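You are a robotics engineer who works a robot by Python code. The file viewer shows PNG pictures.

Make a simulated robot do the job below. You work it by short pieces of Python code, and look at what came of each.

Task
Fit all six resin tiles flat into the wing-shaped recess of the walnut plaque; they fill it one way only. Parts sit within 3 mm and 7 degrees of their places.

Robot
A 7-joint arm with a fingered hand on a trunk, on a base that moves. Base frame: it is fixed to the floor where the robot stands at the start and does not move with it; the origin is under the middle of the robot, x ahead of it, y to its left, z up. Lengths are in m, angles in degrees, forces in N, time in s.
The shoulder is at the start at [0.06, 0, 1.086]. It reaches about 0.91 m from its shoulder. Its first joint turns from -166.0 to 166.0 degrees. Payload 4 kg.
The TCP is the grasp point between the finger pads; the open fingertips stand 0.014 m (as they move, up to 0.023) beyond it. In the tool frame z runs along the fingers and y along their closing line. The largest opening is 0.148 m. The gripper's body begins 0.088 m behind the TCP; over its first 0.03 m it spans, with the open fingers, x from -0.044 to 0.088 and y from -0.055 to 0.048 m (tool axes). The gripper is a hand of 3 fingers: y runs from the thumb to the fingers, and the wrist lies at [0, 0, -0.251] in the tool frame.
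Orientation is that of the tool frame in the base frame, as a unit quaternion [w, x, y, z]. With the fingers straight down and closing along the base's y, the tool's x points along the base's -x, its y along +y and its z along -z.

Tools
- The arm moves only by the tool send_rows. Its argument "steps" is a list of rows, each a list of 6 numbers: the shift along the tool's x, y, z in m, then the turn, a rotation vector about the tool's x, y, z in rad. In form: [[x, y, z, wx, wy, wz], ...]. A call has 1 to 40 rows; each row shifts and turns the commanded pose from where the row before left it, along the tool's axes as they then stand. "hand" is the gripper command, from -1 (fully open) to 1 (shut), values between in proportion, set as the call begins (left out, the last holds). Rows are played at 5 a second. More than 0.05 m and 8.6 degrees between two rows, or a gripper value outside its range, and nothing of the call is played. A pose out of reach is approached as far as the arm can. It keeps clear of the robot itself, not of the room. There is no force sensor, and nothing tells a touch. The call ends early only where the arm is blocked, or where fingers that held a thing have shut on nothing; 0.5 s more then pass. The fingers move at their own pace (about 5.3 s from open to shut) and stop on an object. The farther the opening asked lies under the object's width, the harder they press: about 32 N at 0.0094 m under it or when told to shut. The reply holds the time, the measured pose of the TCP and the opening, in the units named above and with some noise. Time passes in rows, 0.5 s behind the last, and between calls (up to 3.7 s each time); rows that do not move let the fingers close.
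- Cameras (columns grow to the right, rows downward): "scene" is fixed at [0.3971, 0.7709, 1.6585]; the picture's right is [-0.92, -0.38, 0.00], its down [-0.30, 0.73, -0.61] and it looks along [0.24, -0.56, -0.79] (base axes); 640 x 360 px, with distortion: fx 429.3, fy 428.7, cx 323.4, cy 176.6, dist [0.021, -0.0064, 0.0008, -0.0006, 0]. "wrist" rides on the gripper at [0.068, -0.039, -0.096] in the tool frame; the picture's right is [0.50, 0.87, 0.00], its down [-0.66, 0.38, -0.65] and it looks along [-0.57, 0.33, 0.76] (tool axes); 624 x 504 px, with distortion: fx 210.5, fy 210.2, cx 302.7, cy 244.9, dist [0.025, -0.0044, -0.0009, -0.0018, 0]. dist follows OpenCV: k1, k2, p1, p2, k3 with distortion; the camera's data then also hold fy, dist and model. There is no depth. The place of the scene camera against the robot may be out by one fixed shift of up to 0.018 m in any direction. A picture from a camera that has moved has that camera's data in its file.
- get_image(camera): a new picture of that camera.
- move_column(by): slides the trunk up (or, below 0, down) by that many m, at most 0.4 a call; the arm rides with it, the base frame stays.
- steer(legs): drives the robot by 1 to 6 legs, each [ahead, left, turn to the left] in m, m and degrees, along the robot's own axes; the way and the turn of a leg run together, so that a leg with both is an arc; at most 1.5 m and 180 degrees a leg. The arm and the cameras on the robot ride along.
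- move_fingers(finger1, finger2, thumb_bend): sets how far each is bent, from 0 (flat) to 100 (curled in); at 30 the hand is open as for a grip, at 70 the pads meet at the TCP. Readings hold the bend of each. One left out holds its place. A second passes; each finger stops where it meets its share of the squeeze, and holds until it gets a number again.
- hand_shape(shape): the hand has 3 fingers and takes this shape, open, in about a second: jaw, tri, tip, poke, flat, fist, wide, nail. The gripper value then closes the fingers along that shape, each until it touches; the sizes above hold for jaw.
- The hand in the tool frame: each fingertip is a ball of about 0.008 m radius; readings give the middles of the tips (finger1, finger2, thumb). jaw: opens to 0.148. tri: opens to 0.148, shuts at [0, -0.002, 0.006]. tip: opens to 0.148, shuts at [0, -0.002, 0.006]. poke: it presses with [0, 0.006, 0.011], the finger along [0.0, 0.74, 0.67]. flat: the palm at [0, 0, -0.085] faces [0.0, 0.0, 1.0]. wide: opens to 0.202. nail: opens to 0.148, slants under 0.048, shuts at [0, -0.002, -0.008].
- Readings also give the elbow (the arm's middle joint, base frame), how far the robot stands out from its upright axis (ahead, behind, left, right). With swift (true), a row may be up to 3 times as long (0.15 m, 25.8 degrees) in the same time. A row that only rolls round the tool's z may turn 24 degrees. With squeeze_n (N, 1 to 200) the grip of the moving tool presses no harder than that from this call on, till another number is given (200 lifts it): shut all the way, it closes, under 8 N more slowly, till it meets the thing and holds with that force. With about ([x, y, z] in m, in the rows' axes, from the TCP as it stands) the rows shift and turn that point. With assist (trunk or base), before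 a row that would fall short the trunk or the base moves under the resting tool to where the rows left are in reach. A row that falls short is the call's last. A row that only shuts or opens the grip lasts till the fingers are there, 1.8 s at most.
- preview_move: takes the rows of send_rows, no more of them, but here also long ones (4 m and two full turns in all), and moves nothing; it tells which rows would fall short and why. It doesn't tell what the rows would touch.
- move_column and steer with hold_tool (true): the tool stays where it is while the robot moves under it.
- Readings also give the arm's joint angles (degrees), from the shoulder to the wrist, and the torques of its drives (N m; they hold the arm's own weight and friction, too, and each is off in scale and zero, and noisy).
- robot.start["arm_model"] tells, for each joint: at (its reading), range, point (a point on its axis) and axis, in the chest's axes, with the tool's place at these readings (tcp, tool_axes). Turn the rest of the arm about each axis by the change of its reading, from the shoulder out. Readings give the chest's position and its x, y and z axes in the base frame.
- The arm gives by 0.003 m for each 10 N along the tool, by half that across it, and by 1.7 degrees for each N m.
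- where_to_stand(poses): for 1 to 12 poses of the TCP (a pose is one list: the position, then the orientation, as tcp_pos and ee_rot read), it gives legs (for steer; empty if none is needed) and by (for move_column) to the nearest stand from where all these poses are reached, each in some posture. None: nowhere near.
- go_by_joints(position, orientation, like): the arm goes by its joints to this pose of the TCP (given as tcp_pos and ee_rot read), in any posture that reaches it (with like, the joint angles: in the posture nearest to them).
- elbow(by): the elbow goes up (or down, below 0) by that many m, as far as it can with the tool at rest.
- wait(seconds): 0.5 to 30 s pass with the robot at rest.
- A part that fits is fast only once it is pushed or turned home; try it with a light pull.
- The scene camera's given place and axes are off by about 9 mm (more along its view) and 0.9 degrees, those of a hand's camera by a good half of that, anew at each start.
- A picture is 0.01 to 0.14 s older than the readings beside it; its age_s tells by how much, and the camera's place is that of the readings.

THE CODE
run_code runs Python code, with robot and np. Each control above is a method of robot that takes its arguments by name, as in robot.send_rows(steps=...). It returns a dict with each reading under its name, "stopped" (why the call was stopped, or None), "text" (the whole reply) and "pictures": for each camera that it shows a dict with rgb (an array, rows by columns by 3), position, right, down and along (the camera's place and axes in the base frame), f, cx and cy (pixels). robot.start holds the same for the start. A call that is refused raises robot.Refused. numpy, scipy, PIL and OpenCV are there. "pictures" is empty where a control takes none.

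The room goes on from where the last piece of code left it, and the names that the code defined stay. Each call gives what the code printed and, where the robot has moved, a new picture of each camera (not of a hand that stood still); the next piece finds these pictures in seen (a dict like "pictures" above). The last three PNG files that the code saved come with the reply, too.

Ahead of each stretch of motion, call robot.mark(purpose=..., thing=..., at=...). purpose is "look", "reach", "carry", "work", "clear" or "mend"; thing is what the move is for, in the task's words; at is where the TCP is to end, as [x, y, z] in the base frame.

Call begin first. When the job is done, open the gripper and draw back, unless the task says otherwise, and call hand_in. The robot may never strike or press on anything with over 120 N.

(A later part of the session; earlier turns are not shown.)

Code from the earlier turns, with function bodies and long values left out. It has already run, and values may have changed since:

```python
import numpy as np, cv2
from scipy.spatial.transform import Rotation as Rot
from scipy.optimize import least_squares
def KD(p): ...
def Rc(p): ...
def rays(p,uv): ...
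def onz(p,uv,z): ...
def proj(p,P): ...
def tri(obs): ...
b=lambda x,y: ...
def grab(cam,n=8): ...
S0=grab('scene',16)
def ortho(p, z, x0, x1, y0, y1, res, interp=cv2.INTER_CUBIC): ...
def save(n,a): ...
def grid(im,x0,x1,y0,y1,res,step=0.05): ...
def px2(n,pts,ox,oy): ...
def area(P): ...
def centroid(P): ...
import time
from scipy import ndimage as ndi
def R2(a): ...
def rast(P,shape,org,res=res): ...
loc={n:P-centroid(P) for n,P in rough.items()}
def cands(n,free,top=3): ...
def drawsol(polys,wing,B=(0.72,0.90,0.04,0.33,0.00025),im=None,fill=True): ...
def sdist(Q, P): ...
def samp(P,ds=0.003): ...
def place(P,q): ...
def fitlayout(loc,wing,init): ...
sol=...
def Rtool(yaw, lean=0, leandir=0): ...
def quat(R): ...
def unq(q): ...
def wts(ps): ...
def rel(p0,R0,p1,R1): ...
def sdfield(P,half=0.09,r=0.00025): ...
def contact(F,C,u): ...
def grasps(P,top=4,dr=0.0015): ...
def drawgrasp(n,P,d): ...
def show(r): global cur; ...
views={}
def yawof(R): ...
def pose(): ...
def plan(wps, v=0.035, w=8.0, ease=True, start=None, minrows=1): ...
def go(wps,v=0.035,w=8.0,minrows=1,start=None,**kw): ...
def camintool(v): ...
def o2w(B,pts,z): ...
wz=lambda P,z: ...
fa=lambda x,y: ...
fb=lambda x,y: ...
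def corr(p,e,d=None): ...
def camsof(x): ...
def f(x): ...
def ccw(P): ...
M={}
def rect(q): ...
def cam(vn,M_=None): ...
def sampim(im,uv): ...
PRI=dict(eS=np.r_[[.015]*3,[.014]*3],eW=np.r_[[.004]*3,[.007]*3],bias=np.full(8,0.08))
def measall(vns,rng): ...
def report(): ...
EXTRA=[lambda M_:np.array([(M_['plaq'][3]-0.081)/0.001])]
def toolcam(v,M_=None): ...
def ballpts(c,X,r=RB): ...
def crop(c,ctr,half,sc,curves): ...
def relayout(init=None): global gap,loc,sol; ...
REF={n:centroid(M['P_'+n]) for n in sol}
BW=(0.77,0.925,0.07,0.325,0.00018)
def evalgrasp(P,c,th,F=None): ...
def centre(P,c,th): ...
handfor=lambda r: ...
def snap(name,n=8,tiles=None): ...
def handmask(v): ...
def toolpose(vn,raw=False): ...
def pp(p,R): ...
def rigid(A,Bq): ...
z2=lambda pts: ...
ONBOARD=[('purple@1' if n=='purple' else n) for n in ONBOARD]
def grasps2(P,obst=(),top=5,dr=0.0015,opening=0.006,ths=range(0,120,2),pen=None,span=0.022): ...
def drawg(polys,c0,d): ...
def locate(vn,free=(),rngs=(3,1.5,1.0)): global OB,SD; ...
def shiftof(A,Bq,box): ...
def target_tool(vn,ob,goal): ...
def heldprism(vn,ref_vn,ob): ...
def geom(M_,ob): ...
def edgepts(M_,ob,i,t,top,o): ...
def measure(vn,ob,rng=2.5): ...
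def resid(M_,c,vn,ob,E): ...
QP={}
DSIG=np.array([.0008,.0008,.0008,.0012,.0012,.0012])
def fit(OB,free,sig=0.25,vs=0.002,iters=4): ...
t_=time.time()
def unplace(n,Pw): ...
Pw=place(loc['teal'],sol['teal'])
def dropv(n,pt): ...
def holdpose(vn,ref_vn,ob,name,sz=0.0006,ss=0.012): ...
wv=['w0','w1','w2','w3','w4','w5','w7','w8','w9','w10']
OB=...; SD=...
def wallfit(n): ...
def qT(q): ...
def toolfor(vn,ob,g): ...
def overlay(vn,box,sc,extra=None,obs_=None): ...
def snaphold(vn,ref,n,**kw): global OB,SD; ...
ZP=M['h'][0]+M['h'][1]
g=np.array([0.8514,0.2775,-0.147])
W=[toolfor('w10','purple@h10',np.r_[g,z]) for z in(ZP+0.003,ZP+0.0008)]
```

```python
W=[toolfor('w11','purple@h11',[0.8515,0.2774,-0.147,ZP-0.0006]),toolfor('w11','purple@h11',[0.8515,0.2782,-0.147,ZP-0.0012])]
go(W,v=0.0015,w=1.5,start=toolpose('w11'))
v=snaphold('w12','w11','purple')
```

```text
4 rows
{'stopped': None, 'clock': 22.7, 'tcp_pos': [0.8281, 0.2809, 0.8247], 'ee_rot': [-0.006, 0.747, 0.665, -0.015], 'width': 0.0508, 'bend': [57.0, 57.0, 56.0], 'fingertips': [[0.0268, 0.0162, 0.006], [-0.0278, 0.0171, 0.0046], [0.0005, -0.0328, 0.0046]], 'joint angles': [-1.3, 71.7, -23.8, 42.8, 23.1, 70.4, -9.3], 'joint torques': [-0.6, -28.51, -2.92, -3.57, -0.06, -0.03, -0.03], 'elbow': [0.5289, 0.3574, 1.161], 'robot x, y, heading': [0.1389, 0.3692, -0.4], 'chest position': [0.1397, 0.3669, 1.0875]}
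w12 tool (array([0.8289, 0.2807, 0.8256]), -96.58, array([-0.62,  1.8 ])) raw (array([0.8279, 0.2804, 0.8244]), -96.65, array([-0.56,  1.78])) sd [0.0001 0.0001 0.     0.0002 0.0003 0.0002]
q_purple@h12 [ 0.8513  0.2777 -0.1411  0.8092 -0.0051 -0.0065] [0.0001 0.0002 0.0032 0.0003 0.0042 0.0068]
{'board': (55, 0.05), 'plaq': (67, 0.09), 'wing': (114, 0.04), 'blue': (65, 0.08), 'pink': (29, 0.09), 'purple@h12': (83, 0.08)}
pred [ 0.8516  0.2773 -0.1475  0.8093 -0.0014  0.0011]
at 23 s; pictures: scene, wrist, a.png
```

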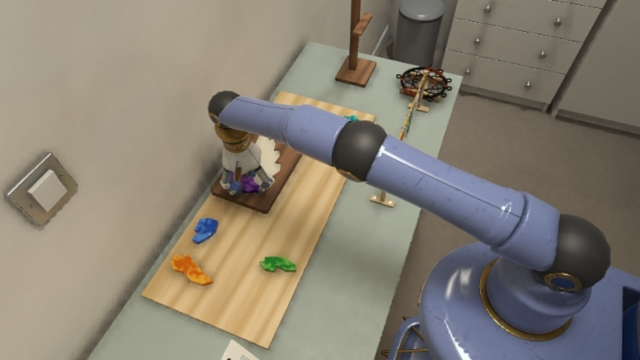

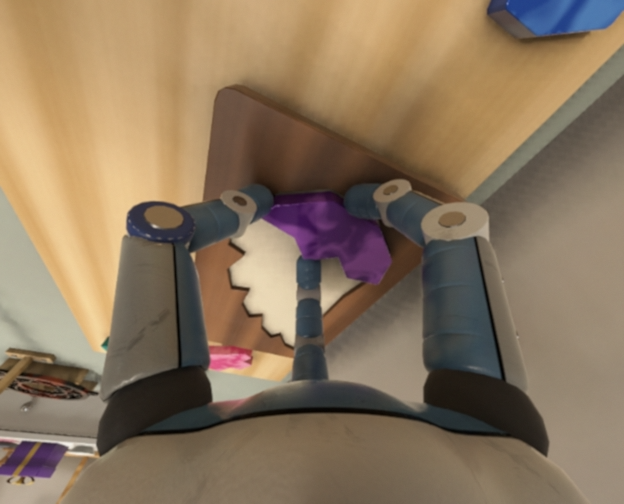

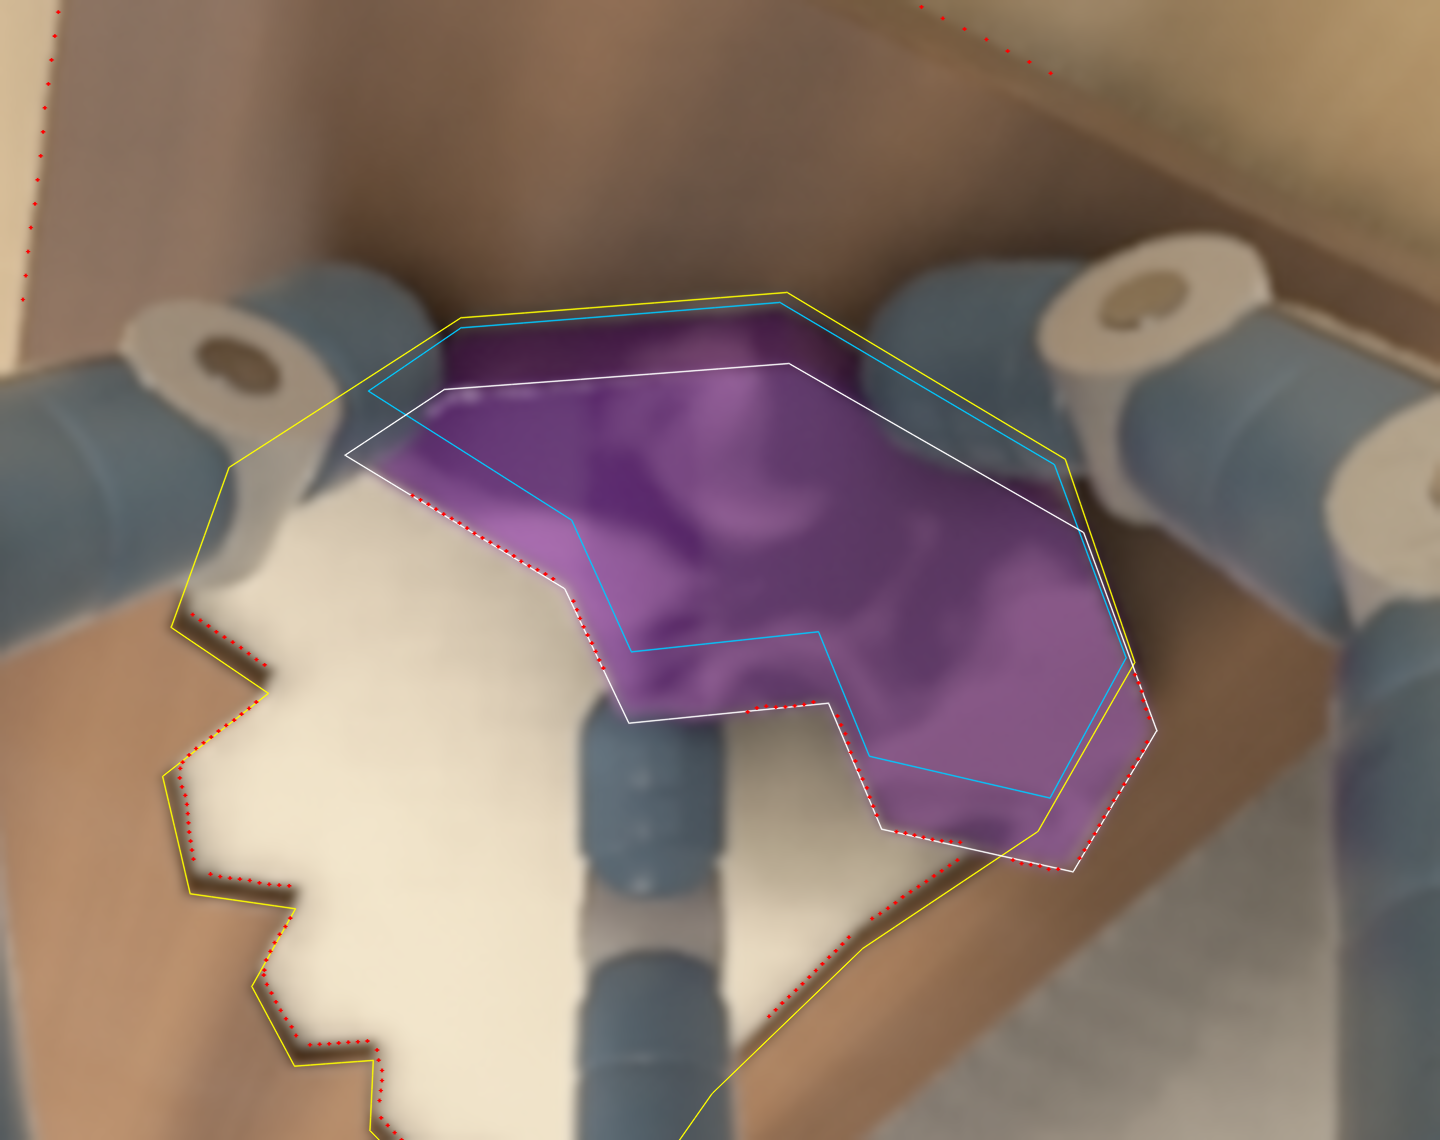

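```python
robot.mark(purpose='clear',thing='purple resin tile',at=[0.829,0.281,0.826])
r=robot.send_rows(steps=[[0,0,-0.001,0,0,0],[0]*6],hand=handfor(0.040)); show(r)
def snapin(vn,n,tag=''):
    v=snap(vn); v['mask']=handmask(v); nm=n+'@in'+tag; M['q_'+nm]=sol[n].copy(); v['tiles']=[t for t in v['tiles'] if t.split('@')[0]!=n]+[nm]
    for rng in(3,1.5): fit({k:E for k,E in measall([vn],rng).items() if k[1]!=nm},['d_'+vn],sig=0.4)
    locate(vn,['q_'+nm],(3,1.5,1.0)); print('goal',sol[n]); save('a.png',overlay(vn,(200,140,440,330),6,obs_=OB))
    f6=n+'@f'+vn; M['q_'+f6]=np.r_[M['q_'+nm],geom(M,nm)[1],0,0]; v['tiles'][-1]=f6
    for rng in(2,1): s_=fit({(vn,f6):measure(vn,f6,rng)},['q_'+f6])
    print('free',M['q_'+f6],s_,'floor',geom(M,nm)[1]); v['tiles'][-1]=nm; M.pop('q_'+f6); return v
v=snapin('w13','purple')
```

```text
{'stopped': None, 'clock': 23.6, 'tcp_pos': [0.828, 0.2807, 0.8245], 'ee_rot': [-0.007, 0.747, 0.665, -0.015], 'width': 0.0567, 'bend': [56.0, 55.0, 54.0], 'fingertips': [[0.0286, 0.0174, 0.0063], [-0.0321, 0.0176, 0.0064], [0.0, -0.0368, 0.006]], 'joint angles': [-1.3, 71.7, -23.8, 42.8, 23.1, 70.4, -9.3], 'joint torques': [-1.09, -27.82, -3.04, -4.17, 0.02, 0.04, 0.03], 'elbow': [0.5289, 0.3574, 1.161], 'robot x, y, heading': [0.1388, 0.3691, -0.4], 'chest position': [0.1397, 0.3669, 1.0875]}
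w13 tool (array([0.8287, 0.2805, 0.8253]), -96.6, array([-0.61,  1.81])) raw (array([0.8278, 0.2802, 0.8241]), -96.68, array([-0.56,  1.78])) sd [0.0001 0.0001 0.     0.0002 0.0003 0.0002]
q_purple@in [ 0.8505  0.276  -0.1727] [0.0001 0.0001 0.0012]
{'board': (55, 0.04), 'plaq': (66, 0.08), 'wing': (122, 0.04), 'blue': (59, 0.08), 'pink': (31, 0.11), 'purple@in': (96, 0.13)}
goal [ 0.8515  0.278  -0.1459]
free [ 0.8505  0.2758 -0.1572  0.8048  0.0224 -0.0012] {'q_purple@fw13': array([0.0001, 0.0002, 0.0032, 0.0003, 0.0034, 0.0098])} floor 0.8052888879277541
at 24 s; pictures: scene, wrist, a.png
```

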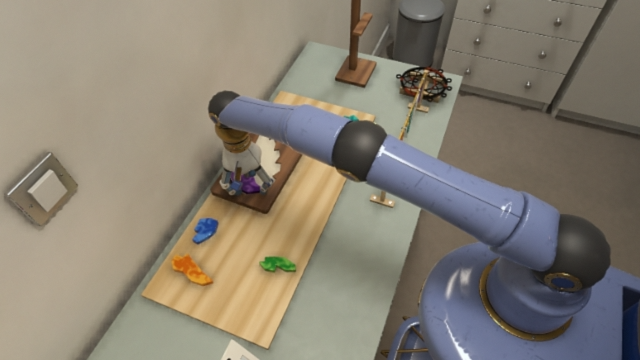

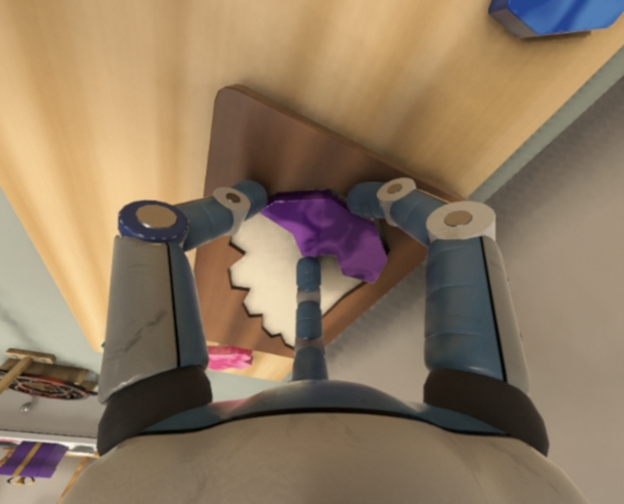

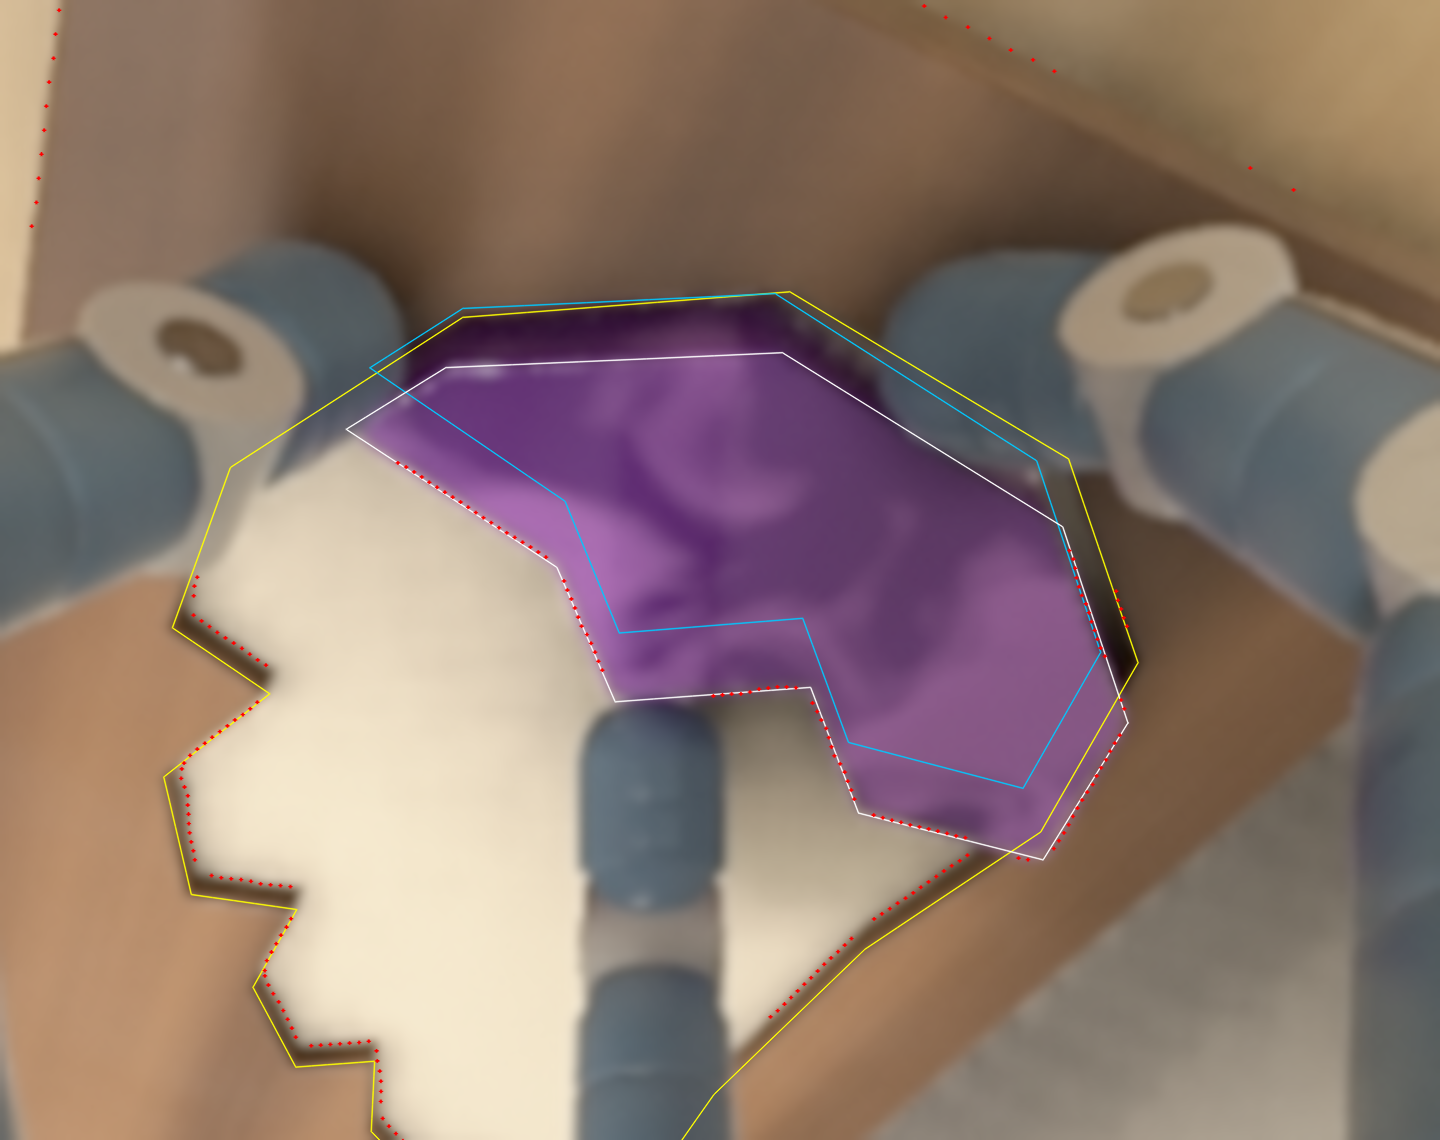

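```python
v=snapin('w14','purple'); print(np.abs(v['rgb']-views['w13']['rgb']).max())
P=geom(M,'purple@in')[0]
def tipsw(vn): p,R=toolpose(vn); return R.apply(views[vn]['read']['fingertips'])+p
print(tipsw('w14'),sdist(tipsw('w14')[:,:2],P)); print(P,-sdist(P,M['wing']))
def sceneview(name,src,tiles):
    u=dict(S0); u.pop('spl',None); u['rgb']=src['rgb']; u['tiles']=list(tiles); views[name]=u; return u
sceneview('S14',grab('scene',12),v['tiles']); save('b.png',overlay('S14',(205,120,315,220),10))
```

```text
w14 tool (array([0.8287, 0.2805, 0.8253]), -96.6, array([-0.61,  1.81])) raw (array([0.8278, 0.2802, 0.8241]), -96.68, array([-0.56,  1.78])) sd [0.0001 0.0001 0.     0.0002 0.0003 0.0002]
q_purple@in [ 0.8505  0.276  -0.1727] [0.0001 0.0001 0.0012]
{'board': (55, 0.05), 'plaq': (66, 0.08), 'wing': (121, 0.04), 'blue': (60, 0.09), 'pink': (31, 0.09), 'purple@in': (96, 0.12)}
goal [ 0.8515  0.278  -0.1459]
free [ 0.8505  0.2758 -0.1569  0.8048  0.0227 -0.0017] {'q_purple@fw14': array([0.0001, 0.0002, 0.0031, 0.0003, 0.0034, 0.0098])} floor 0.8052888879277541
8.625
[[0.8491 0.3068 0.8181]
 [0.8423 0.2465 0.8189]
 [0.792  0.2846 0.8204]] [0.0085 0.0085 0.0091]
[[0.8916 0.2751]
 [0.868  0.2952]
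 [0.8324 0.3009]
 [0.8038 0.2862]
 [0.7969 0.2755]
 [0.8223 0.2682]
 [0.8359 0.2525]
 [0.8555 0.2643]
 [0.8714 0.2478]
 [0.8974 0.2503]] [0.0027 0.003  0.0019 0.0005 0.0004 0.0256 0.0454 0.0348 0.0289 0.0032]
at 24 s; pictures: a.png, b.png
```

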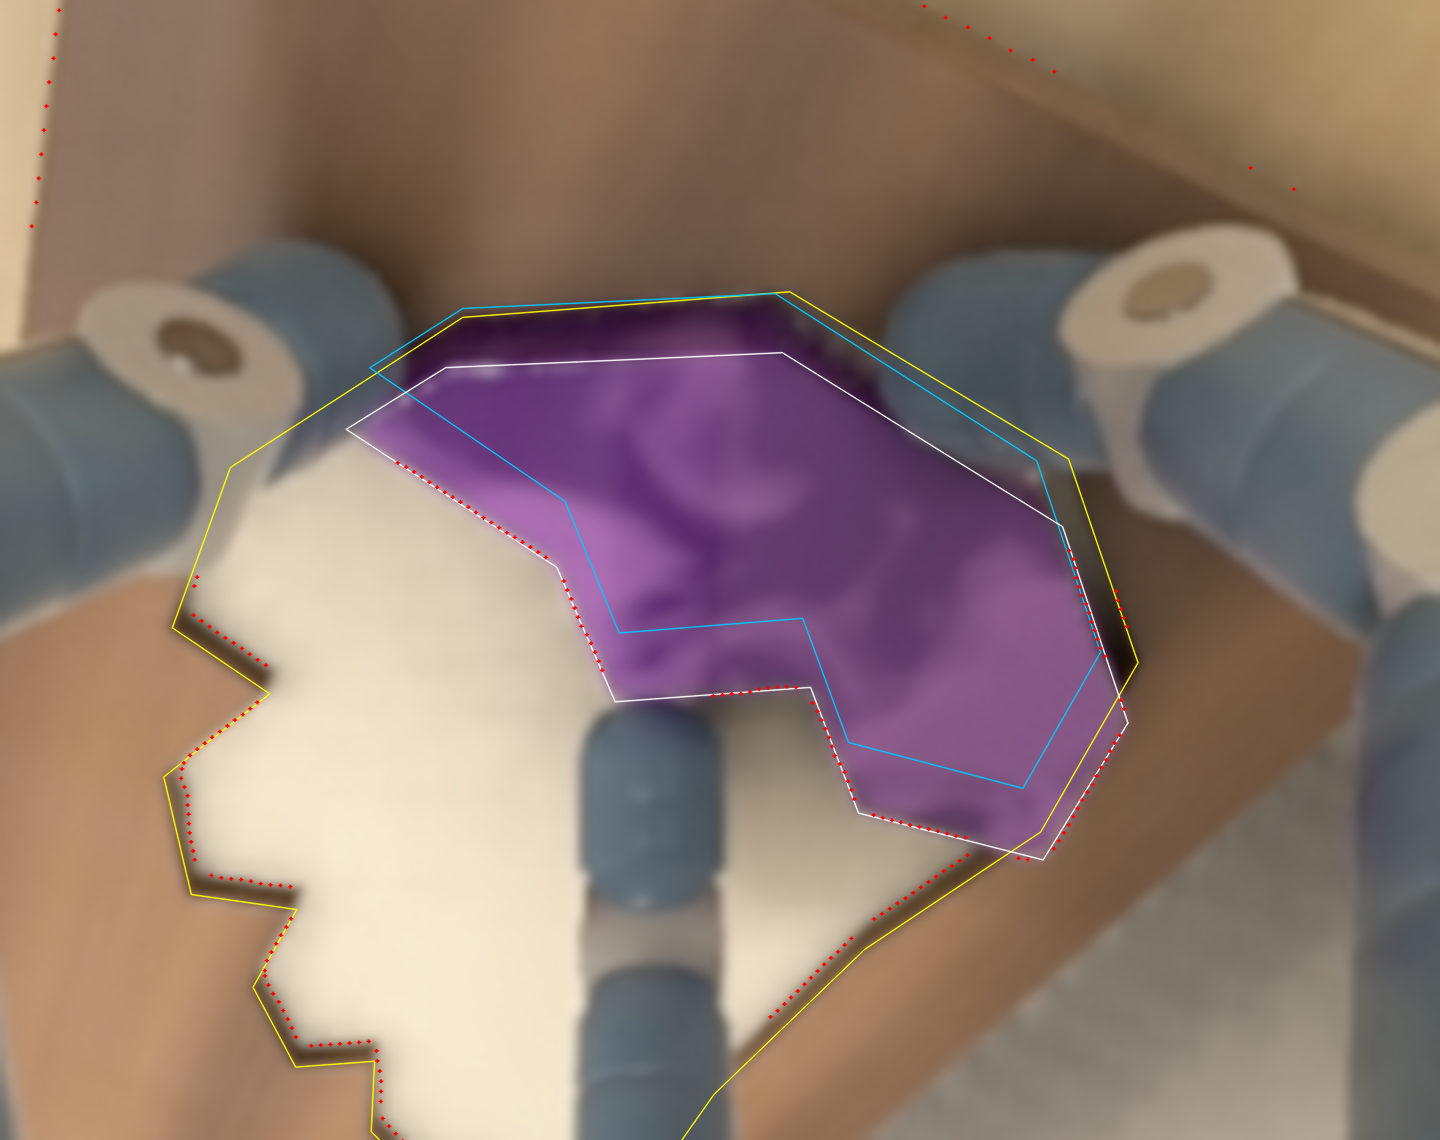

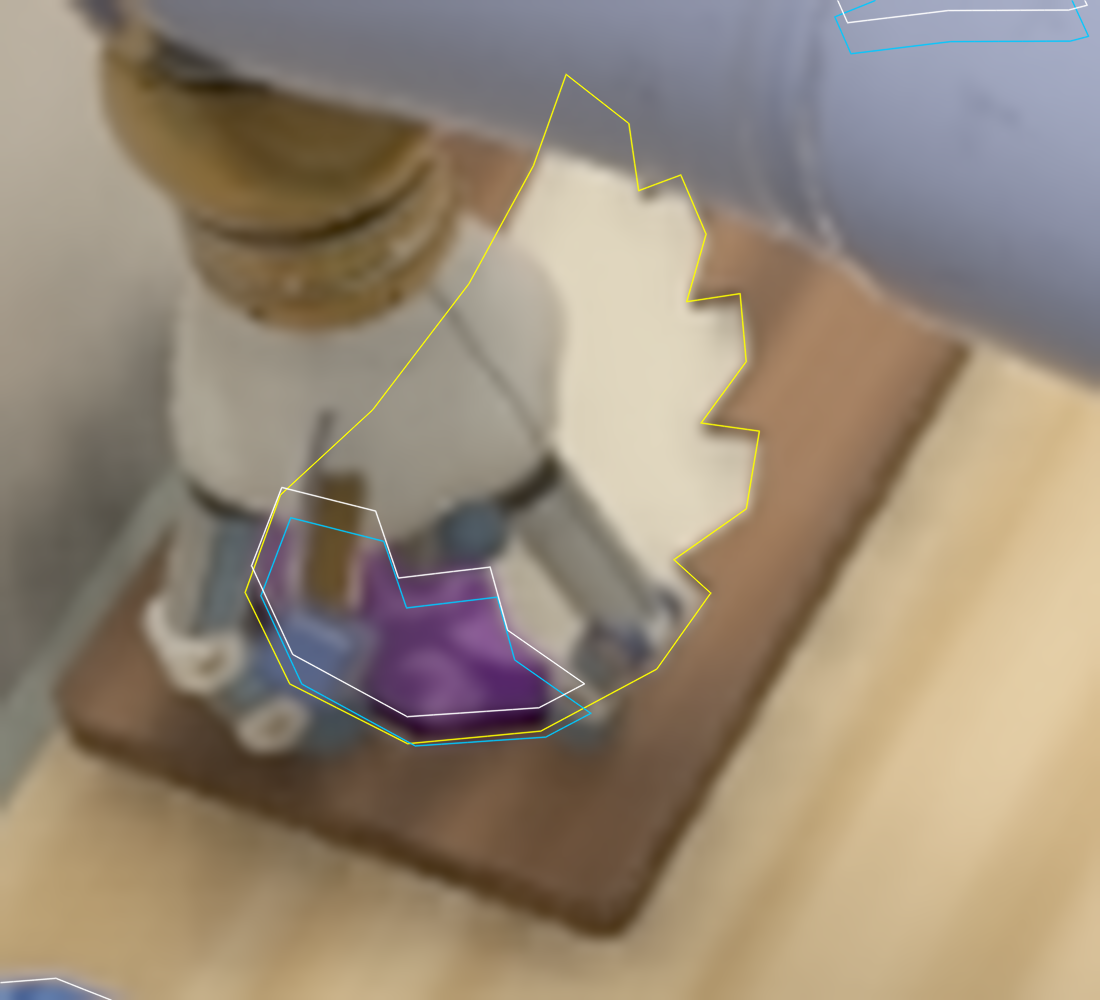

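```python
import inspect,re
GAM=2.2
def edgeloc(pr,ss):
    m=len(ss)//2; d0=pr[m+20]-pr[m-20]
    if np.linalg.norm(d0)<18: return None
    g0=np.gradient(pr@d0/np.linalg.norm(d0),0.1)
    pl=(np.clip(pr,0,None)/255)**GAM; d=pl[m+20]-pl[m-20]
    g=np.gradient(pl@d/np.linalg.norm(d),0.1); j=20+g[20:-20].argmax()
    if j in(20,len(ss)-21) or g0[j]<6.5: return None
    wgt=np.clip(g[j-15:j+16]-0.55*g[j],0,None)
    return (wgt*ss[j-15:j+16]).sum()/wgt.sum(),min(1,g0[j]/25)
def measure(vn,ob,rng=2.5):
    c=cam(vn); V=views[vn]
    if 'spl' not in V: V['spl']=np.stack([ndi.spline_filter(V['rgb'][...,k].astype(float)) for k in range(3)],-1).astype(np.float32)
    P,zl,zh=geom(M,ob); o=c['position']; out=dict(i=[],t=[],top=[],uv=[],n=[],w=[],lum=[]); Hh,Ww=V['mask'].shape
    istile=ob not in('board','plaq','wing')
    others=[geom(M,k) for k in ['plaq']+V['tiles'] if k!=ob and not(k=='plaq' and(ob=='wing' or(istile and zl>0.8)))]+V.get('extra',[])
    for i in range(len(P)):
        A,Bq=P[i],P[(i+1)%len(P)]; L=np.linalg.norm(Bq-A); e=(Bq-A)/L; nn=np.array([e[1],-e[0]])
        facing=(o[:2]-A)@nn>0; top=(facing if ob=='wing' else not facing)
        ep=lambda t:edgepts(M,ob,np.full(len(t),i),t,np.full(len(t),top),o)
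        ts=np.linspace(0,1,300); X=ep(ts); cc=(X-o)@c['R']; ok=cc[:,2]>0.5*np.linalg.norm(cc,axis=1)
        if ok.sum()<3: continue
        ts=ts[ok];X=X[ok]; uv=proj(c,X); sL=np.r_[0,np.cumsum(np.linalg.norm(np.diff(uv,axis=0),axis=1))]
        step={'board':8,'plaq':4}.get(ob,1.5)
        if sL[-1]<3.6: continue
        mg=min(2.5,max(1.7,sL[-1]*.12))
        tt=np.interp(np.linspace(mg,sL[-1]-mg,max(1,int((sL[-1]-2*mg)/step)+1)),sL,ts)
        if ob=='plaq': tt=tt[(tt*L>0.014)&((1-tt)*L>0.014)]
        if not len(tt): continue
        X=ep(tt); uv=proj(c,X); tg=proj(c,X+np.r_[e,0]*1e-4)-uv; tg/=np.linalg.norm(tg,axis=1)[:,None]
        n=np.c_[tg[:,1],-tg[:,0]]; n*=np.sign(((proj(c,X+np.r_[nn,0]*1e-4)-uv)*n).sum(1))[:,None]
        ok=(uv[:,0]>5)&(uv[:,0]<Ww-6)&(uv[:,1]>5)&(uv[:,1]<Hh-6)
        ok&=V['mask'][np.clip(uv[:,1],0,Hh-1).astype(int),np.clip(uv[:,0],0,Ww-1).astype(int)]==0
        if not ok.any(): continue
        D={off:rays(c,uv+off*n) for off in(-2.5,-2.2,-.7,0,.7,2.2,2.5)}
        at=lambda off,zz:(o+D[off]*((zz-o[2])/D[off][:,2])[:,None])[:,:2]
        for Q,l_,h_ in others:
            if np.linalg.norm(at(0,h_)-Q.mean(0),axis=1).min()>np.linalg.norm(Q-Q.mean(0),axis=1).max()+0.06: continue
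            hit=np.array([np.any([sdist(at(off,zz),Q)<0 for zz in np.linspace(l_,h_,3)],0) for off in(-2.5,0,2.5)])
            behind=istile and h_<=X[:,2].mean()-0.002
            ontop=np.all([sdist(at(off,h_),Q)<0 for off in(-.7,2.5)],0)
            ok&=~hit.any(0)|(ontop&behind)
        for off in(0.7,2.2):
            for zz in np.linspace(zl,zh,4)[slice(0,3) if top else slice(1,4)]:
                if ob=='wing': ok&=sdist(at(-off,zz),P)<0
                else: ok&=sdist(at(off,zz),P)>-0.0003
        if istile and zl>0.8:
            Wp,wl,wh=geom(M,'wing'); ins=np.array([sdist(at(off,zz),Wp)<0 for off in(-.7,2.5) for zz in(wl,wh)]); ok&=ins.all(0)|~ins[[1,3]].any(0)
            if X[:,2].mean()<wh: ok&=ins.all(0)
        if ob=='plaq': ok&=sdist(at(2.5,zl),rect(M['board']))<0
        if not ok.any(): continue
        ss=np.arange(-rng-2,rng+2.01,0.1); ks=np.where(ok)[0]
        PR=np.mean([sampim(V['spl'],uv[ks,None]+ss[None,:,None]*n[ks,None]+d*tg[ks,None]) for d in(-.6,0,.6)],0)
        for k,pr in zip(ks,PR):
            r_=edgeloc(pr,ss)
            if r_ is None: continue
            m=len(ss)//2
            for a_,b_ in zip(out,(i,tt[k],top,uv[k]+r_[0]*n[k],n[k],r_[1]*(1 if top else 0.6),np.log((pr[m+20].mean()+5)/(pr[m-20].mean()+5)))): out[a_].append(b_)
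    return {k:np.array(v_) for k,v_ in out.items()}
import copy
Mg=copy.deepcopy(M)
wv=['w0','w1','w2','w3','w4','w5','w7','w8','w9','w10','w11','w12','w14']
def free6(vn,nm):
    V=views[vn]; i=V['tiles'].index(nm); f6=nm.split('@')[0]+'@f'; M['q_'+f6]=np.r_[M['q_'+nm],geom(M,nm)[1],0,0]; V['tiles'][i]=f6
    for rng in(2,1): s_=fit({(vn,f6):measure(vn,f6,rng)},['q_'+f6])
    print('free',nm,M['q_'+f6],s_['q_'+f6],'floor',round(geom(M,nm)[1],4)); V['tiles'][i]=nm; return M.pop('q_'+f6)
for GAM in(1.0,2.2):
    for rng in(1.2,1.0):
        OB=measall(['S']+wv,rng); SD=fit(OB,list(M))
    print(GAM,M['h'],M['hb'],M['pf'],M['bev'],M['pbev'],M['eW'],M['bias'].round(2),'res',np.mean(np.abs(np.concatenate([resid(M,cam(k[0]),*k,E) for k,E in OB.items()])).clip(0,.4)),sep='\n'); relayout()
    for k in('purple@h8','purple@h9','purple@h10','purple@h12','purple@in'): print(k,M['q_'+k])
    free6('w14','purple@in'); print(wallfit('purple'),wallfit('green'))
```

```text
1.0
[0.7899 0.0195 0.0039 0.0126]
[0.0017]
[0.0017]
[-0.0001]
[-0.0002]
[-0.0029  0.0062 -0.0011  0.0062 -0.0059 -0.0006]
[-0.01 -0.06  0.22 -0.21  0.05 -0.17  0.   -0.34  0.03 -0.03  0.07 -0.15 -0.05 -0.1  -0.02 -0.14]
res
0.08779127094261685
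gap 0.0008150832011276571 rms 0.5133431703536614 {'purple': ([0.8513, 0.278], -8.3), 'pink': ([0.871, 0.2247], -125.71), 'orange': ([0.8753, 0.1441], 118.19), 'blue': ([0.8159, 0.2463], -121.0), 'green': ([0.8392, 0.1488], 111.1), 'teal': ([0.8205, 0.2009], -42.27)}
purple@h8 [ 0.7649  0.4967 -0.0552  0.7906  0.0085  0.0038]
purple@h9 [ 0.7644  0.4977 -0.0508  0.8119  0.0215  0.0095]
purple@h10 [ 0.8527  0.2783 -0.1374  0.8155  0.027   0.0129]
purple@h12 [ 0.8512  0.2775 -0.1436  0.8092 -0.0088 -0.0107]
purple@in [ 0.8504  0.276  -0.1734]
free purple@in [ 0.8505  0.2757 -0.1597  0.8049  0.0189 -0.0048] [0.0001 0.0002 0.0029 0.0002 0.0032 0.0088] floor 0.8055
(array([ 0.8514,  0.278 , -0.1456,  0.0008]), np.float64(0.12548101088677682)) (array([0.8392, 0.1486, 1.9399, 0.0008]), np.float64(0.25517304740600755))
2.2
[0.7899 0.0198 0.0045 0.0128]
[0.0007]
[0.0014]
[-0.]
[-0.0005]
[-0.0028  0.0063 -0.0011  0.0062 -0.0059 -0.0005]
[-0.02  0.01  0.05  0.02  0.05 -0.04 -0.09 -0.11 -0.01  0.01 -0.03  0.03 -0.06  0.01 -0.08  0.03]
res
0.08269247769725657
gap 0.0008762441102953066 rms 0.466005736153854 {'purple': ([0.8516, 0.2778], -8.67), 'pink': ([0.8713, 0.2243], -125.92), 'orange': ([0.8755, 0.1443], 118.19), 'blue': ([0.8162, 0.2465], -120.97), 'green': ([0.8396, 0.1488], 110.95), 'teal': ([0.8209, 0.2012], -42.03)}
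purple@h8 [ 0.765   0.4968 -0.0554  0.7907  0.0067  0.0032]
purple@h9 [ 0.7643  0.4979 -0.052   0.8123  0.016   0.0084]
purple@h10 [ 0.8526  0.2781 -0.1405  0.8155  0.0186  0.0104]
purple@h12 [ 0.8511  0.2773 -0.1445  0.809  -0.016  -0.0143]
purple@in [ 0.8504  0.2757 -0.1715]
free purple@in [ 0.8505  0.2752 -0.1614  0.8045  0.0139 -0.0043] [0.0001 0.0002 0.003  0.0003 0.0033 0.0096] floor 0.8051
(array([ 0.8514,  0.2777, -0.1441,  0.0009]), np.float64(0.13093505265752284)) (array([0.8395, 0.1487, 1.9391, 0.0008]), np.float64(0.3261642679701314))
at 24 s; pictures: none, as the robot has not moved
```

```python
ZP=M['h'][0]+M['h'][1]; ONBOARD.append('purple@in')
def nest(P,guess,rad):
    i=np.linalg.norm(P-guess,axis=1).argmin(); a_=P[i-1]-P[i]; b_=P[(i+1)%len(P)]-P[i]; a_/=np.linalg.norm(a_); b_/=np.linalg.norm(b_); m=(a_+b_)/np.linalg.norm(a_+b_)
    return P[i]+m*rad/np.sqrt(1-(m@a_)**2)
Pg=place(loc['purple'],sol['purple']); print(nest(Pg,(0.856,0.266),0.007),nest(geom(M,'purple@in')[0],(0.856,0.266),0.007),nest(geom(M,'purple@in')[0],(0.856,0.266),0.009))
u2=np.array([np.cos(np.radians(30-99)),np.sin(np.radians(30-99))])
t=nest(geom(M,'purple@in')[0],(0.856,0.266),0.009)-0.05*u2; print(t)
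robot.mark(purpose='work',thing='purple resin tile',at=[float(t[0]),float(t[1])+0.004,0.826])
p,R=toolpose('w14')
rows=plan([[p[0]+.001,p[1]+0.001,0.8268,-97],[t[0],t[1],0.8262,-99]],v=0.004,w=0.8,start=(p+[0,0,0.0001],R)); print(len(rows))
show(robot.send_rows(steps=rows,hand=handfor(0.05)))
v=snapin('w15','purple','2'); print(tipsw('w15'),sdist(tipsw('w15')[:,:2],geom(M,'purple@in2')[0]))
```

```text
[0.8561 0.2574] [0.8544 0.2552] [0.854  0.2526]
[0.8361 0.2993]
9
{'stopped': None, 'clock': 25.7, 'tcp_pos': [0.8353, 0.3012, 0.8243], 'ee_rot': [0.002, 0.759, 0.651, -0.001], 'width': 0.0837, 'bend': [47.0, 47.0, 47.0], 'fingertips': [[0.0436, 0.0258, 0.006], [-0.0429, 0.0245, 0.0059], [0.0, -0.0487, 0.0065]], 'joint angles': [-3.3, 70.5, -23.5, 45.3, 23.9, 67.5, -6.3], 'joint torques': [-0.72, -29.74, -3.08, -4.17, 0.07, -0.04, -0.01], 'elbow': [0.5276, 0.3664, 1.1702], 'robot x, y, heading': [0.1389, 0.3691, -0.4], 'chest position': [0.1398, 0.3669, 1.0875]}
w15 tool (array([0.8355, 0.3005, 0.8254]), -98.78, array([-0.21, -0.16])) raw (array([0.8355, 0.3003, 0.8257]), -98.74, array([-0.31, -0.28])) sd [0.0001 0.     0.     0.0002 0.0003 0.0002]
q_purple@in2 [ 0.8502  0.2759 -0.1742] [0.0001 0.0001 0.0014]
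{'board': (51, 0.08), 'plaq': (47, 0.1), 'wing': (126, 0.06), 'blue': (131, 0.08), 'pink': (20, 0.05), 'purple@in2': (79, 0.07)}
goal [ 0.8516  0.2778 -0.1513]
free [ 0.85    0.2759 -0.17    0.8049 -0.0055 -0.0275] {'q_purple@fw15': array([0.0001, 0.0003, 0.006 , 0.0003, 0.0066, 0.0109])} floor 0.8051047610039727
[[0.8677 0.3396 0.8193]
 [0.8532 0.2543 0.8197]
 [0.7874 0.3079 0.8187]] [0.0439 0.0075 0.0273]
at 26 s; pictures: scene, wrist, a.png
```

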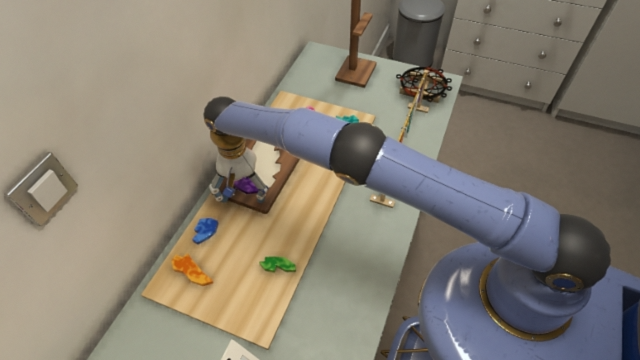

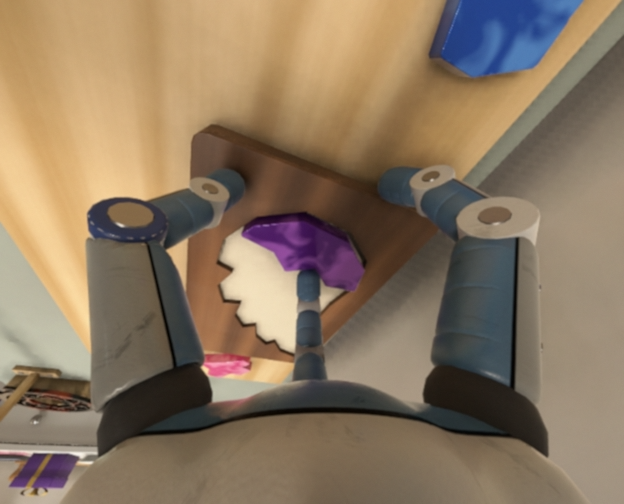

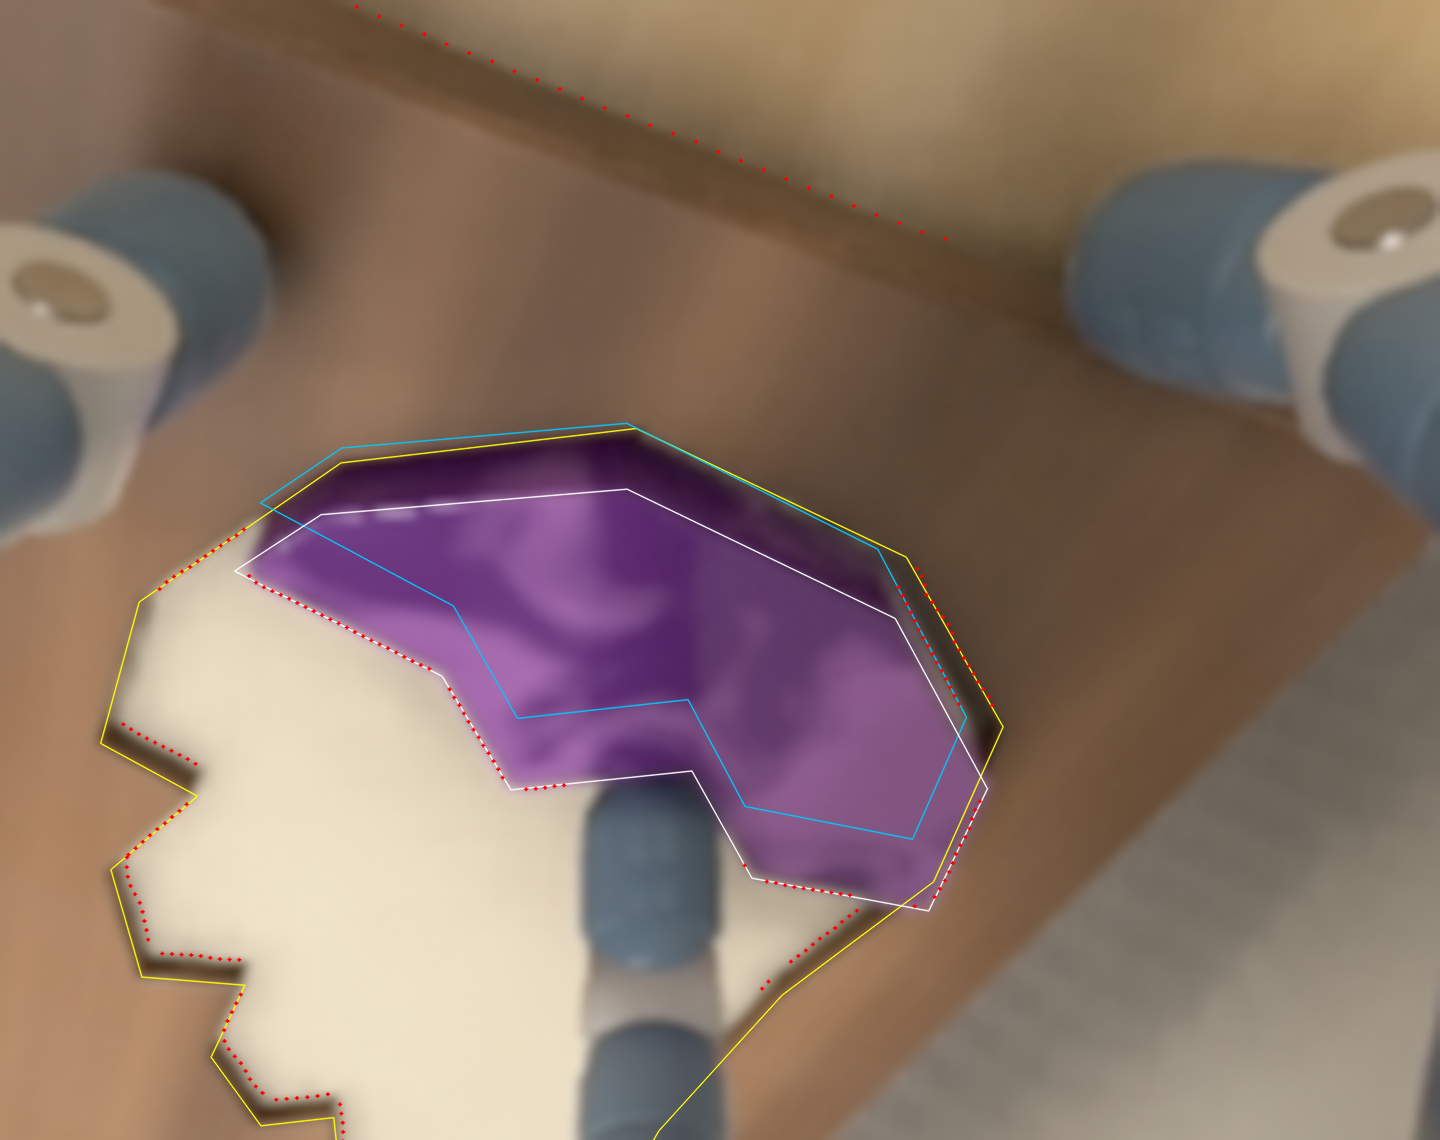

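```python
def nudge(vn,d,dyaw=0,v=0.002,**kw):
    p,R=toolpose(vn); y=yawof(R); t=np.degrees((R*Rtool(y).inv()).as_rotvec())
    return go([list(p+np.array(e)/1000)+[y+dyaw,t[0],t[1]] for e in np.reshape(d,(-1,3))],v=v,w=1.5,start=(p,R),**kw)
nudge('w15',[2.6,3.4,0.6])
v=snapin('w16','purple','3'); print(tipsw('w16'),sdist(tipsw('w16')[:,:2],geom(M,'purple@in3')[0]),-sdist(geom(M,'purple@in3')[0],M['wing']))
```

```text
4 rows
{'stopped': None, 'clock': 26.6, 'tcp_pos': [0.8373, 0.3029, 0.8266], 'ee_rot': [0.003, 0.759, 0.651, 0.0], 'width': 0.0837, 'bend': [47.0, 47.0, 47.0], 'fingertips': [[0.0436, 0.0258, 0.006], [-0.0429, 0.0245, 0.0059], [0.0, -0.0487, 0.0065]], 'joint angles': [-3.3, 71.0, -23.5, 43.8, 23.8, 68.3, -5.7], 'joint torques': [-0.9, -29.79, -3.12, -4.22, 0.02, 0.03, 0.02], 'elbow': [0.5309, 0.3676, 1.164], 'robot x, y, heading': [0.1389, 0.3692, -0.4], 'chest position': [0.1398, 0.367, 1.0875]}
w16 tool (array([0.8382, 0.3026, 0.827 ]), -98.78, array([-0.22, -0.15])) raw (array([0.8383, 0.3023, 0.8276]), -98.7, array([-0.18, -0.2 ])) sd [0.0001 0.     0.0001 0.0002 0.0003 0.0002]
q_purple@in3 [ 0.8516  0.2773 -0.1446] [0.0001 0.0001 0.0015]
{'board': (52, 0.09), 'plaq': (48, 0.07), 'wing': (113, 0.05), 'blue': (145, 0.07), 'pink': (18, 0.05), 'purple@in3': (65, 0.07)}
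goal [ 0.8516  0.2778 -0.1513]
free [ 0.8516  0.2767 -0.1331  0.8043  0.0026 -0.0322] {'q_purple@fw16': array([0.0002, 0.0005, 0.0089, 0.0006, 0.0098, 0.012 ])} floor 0.8051047610039727
[[0.8704 0.3418 0.821 ]
 [0.8559 0.2565 0.8213]
 [0.7901 0.31   0.8204]] [0.0446 0.0072 0.0282] [0.001  0.0012 0.0014 0.0013 0.0015 0.0254 0.0456 0.0324 0.0265 0.0006]
at 27 s; pictures: scene, wrist, a.png
```

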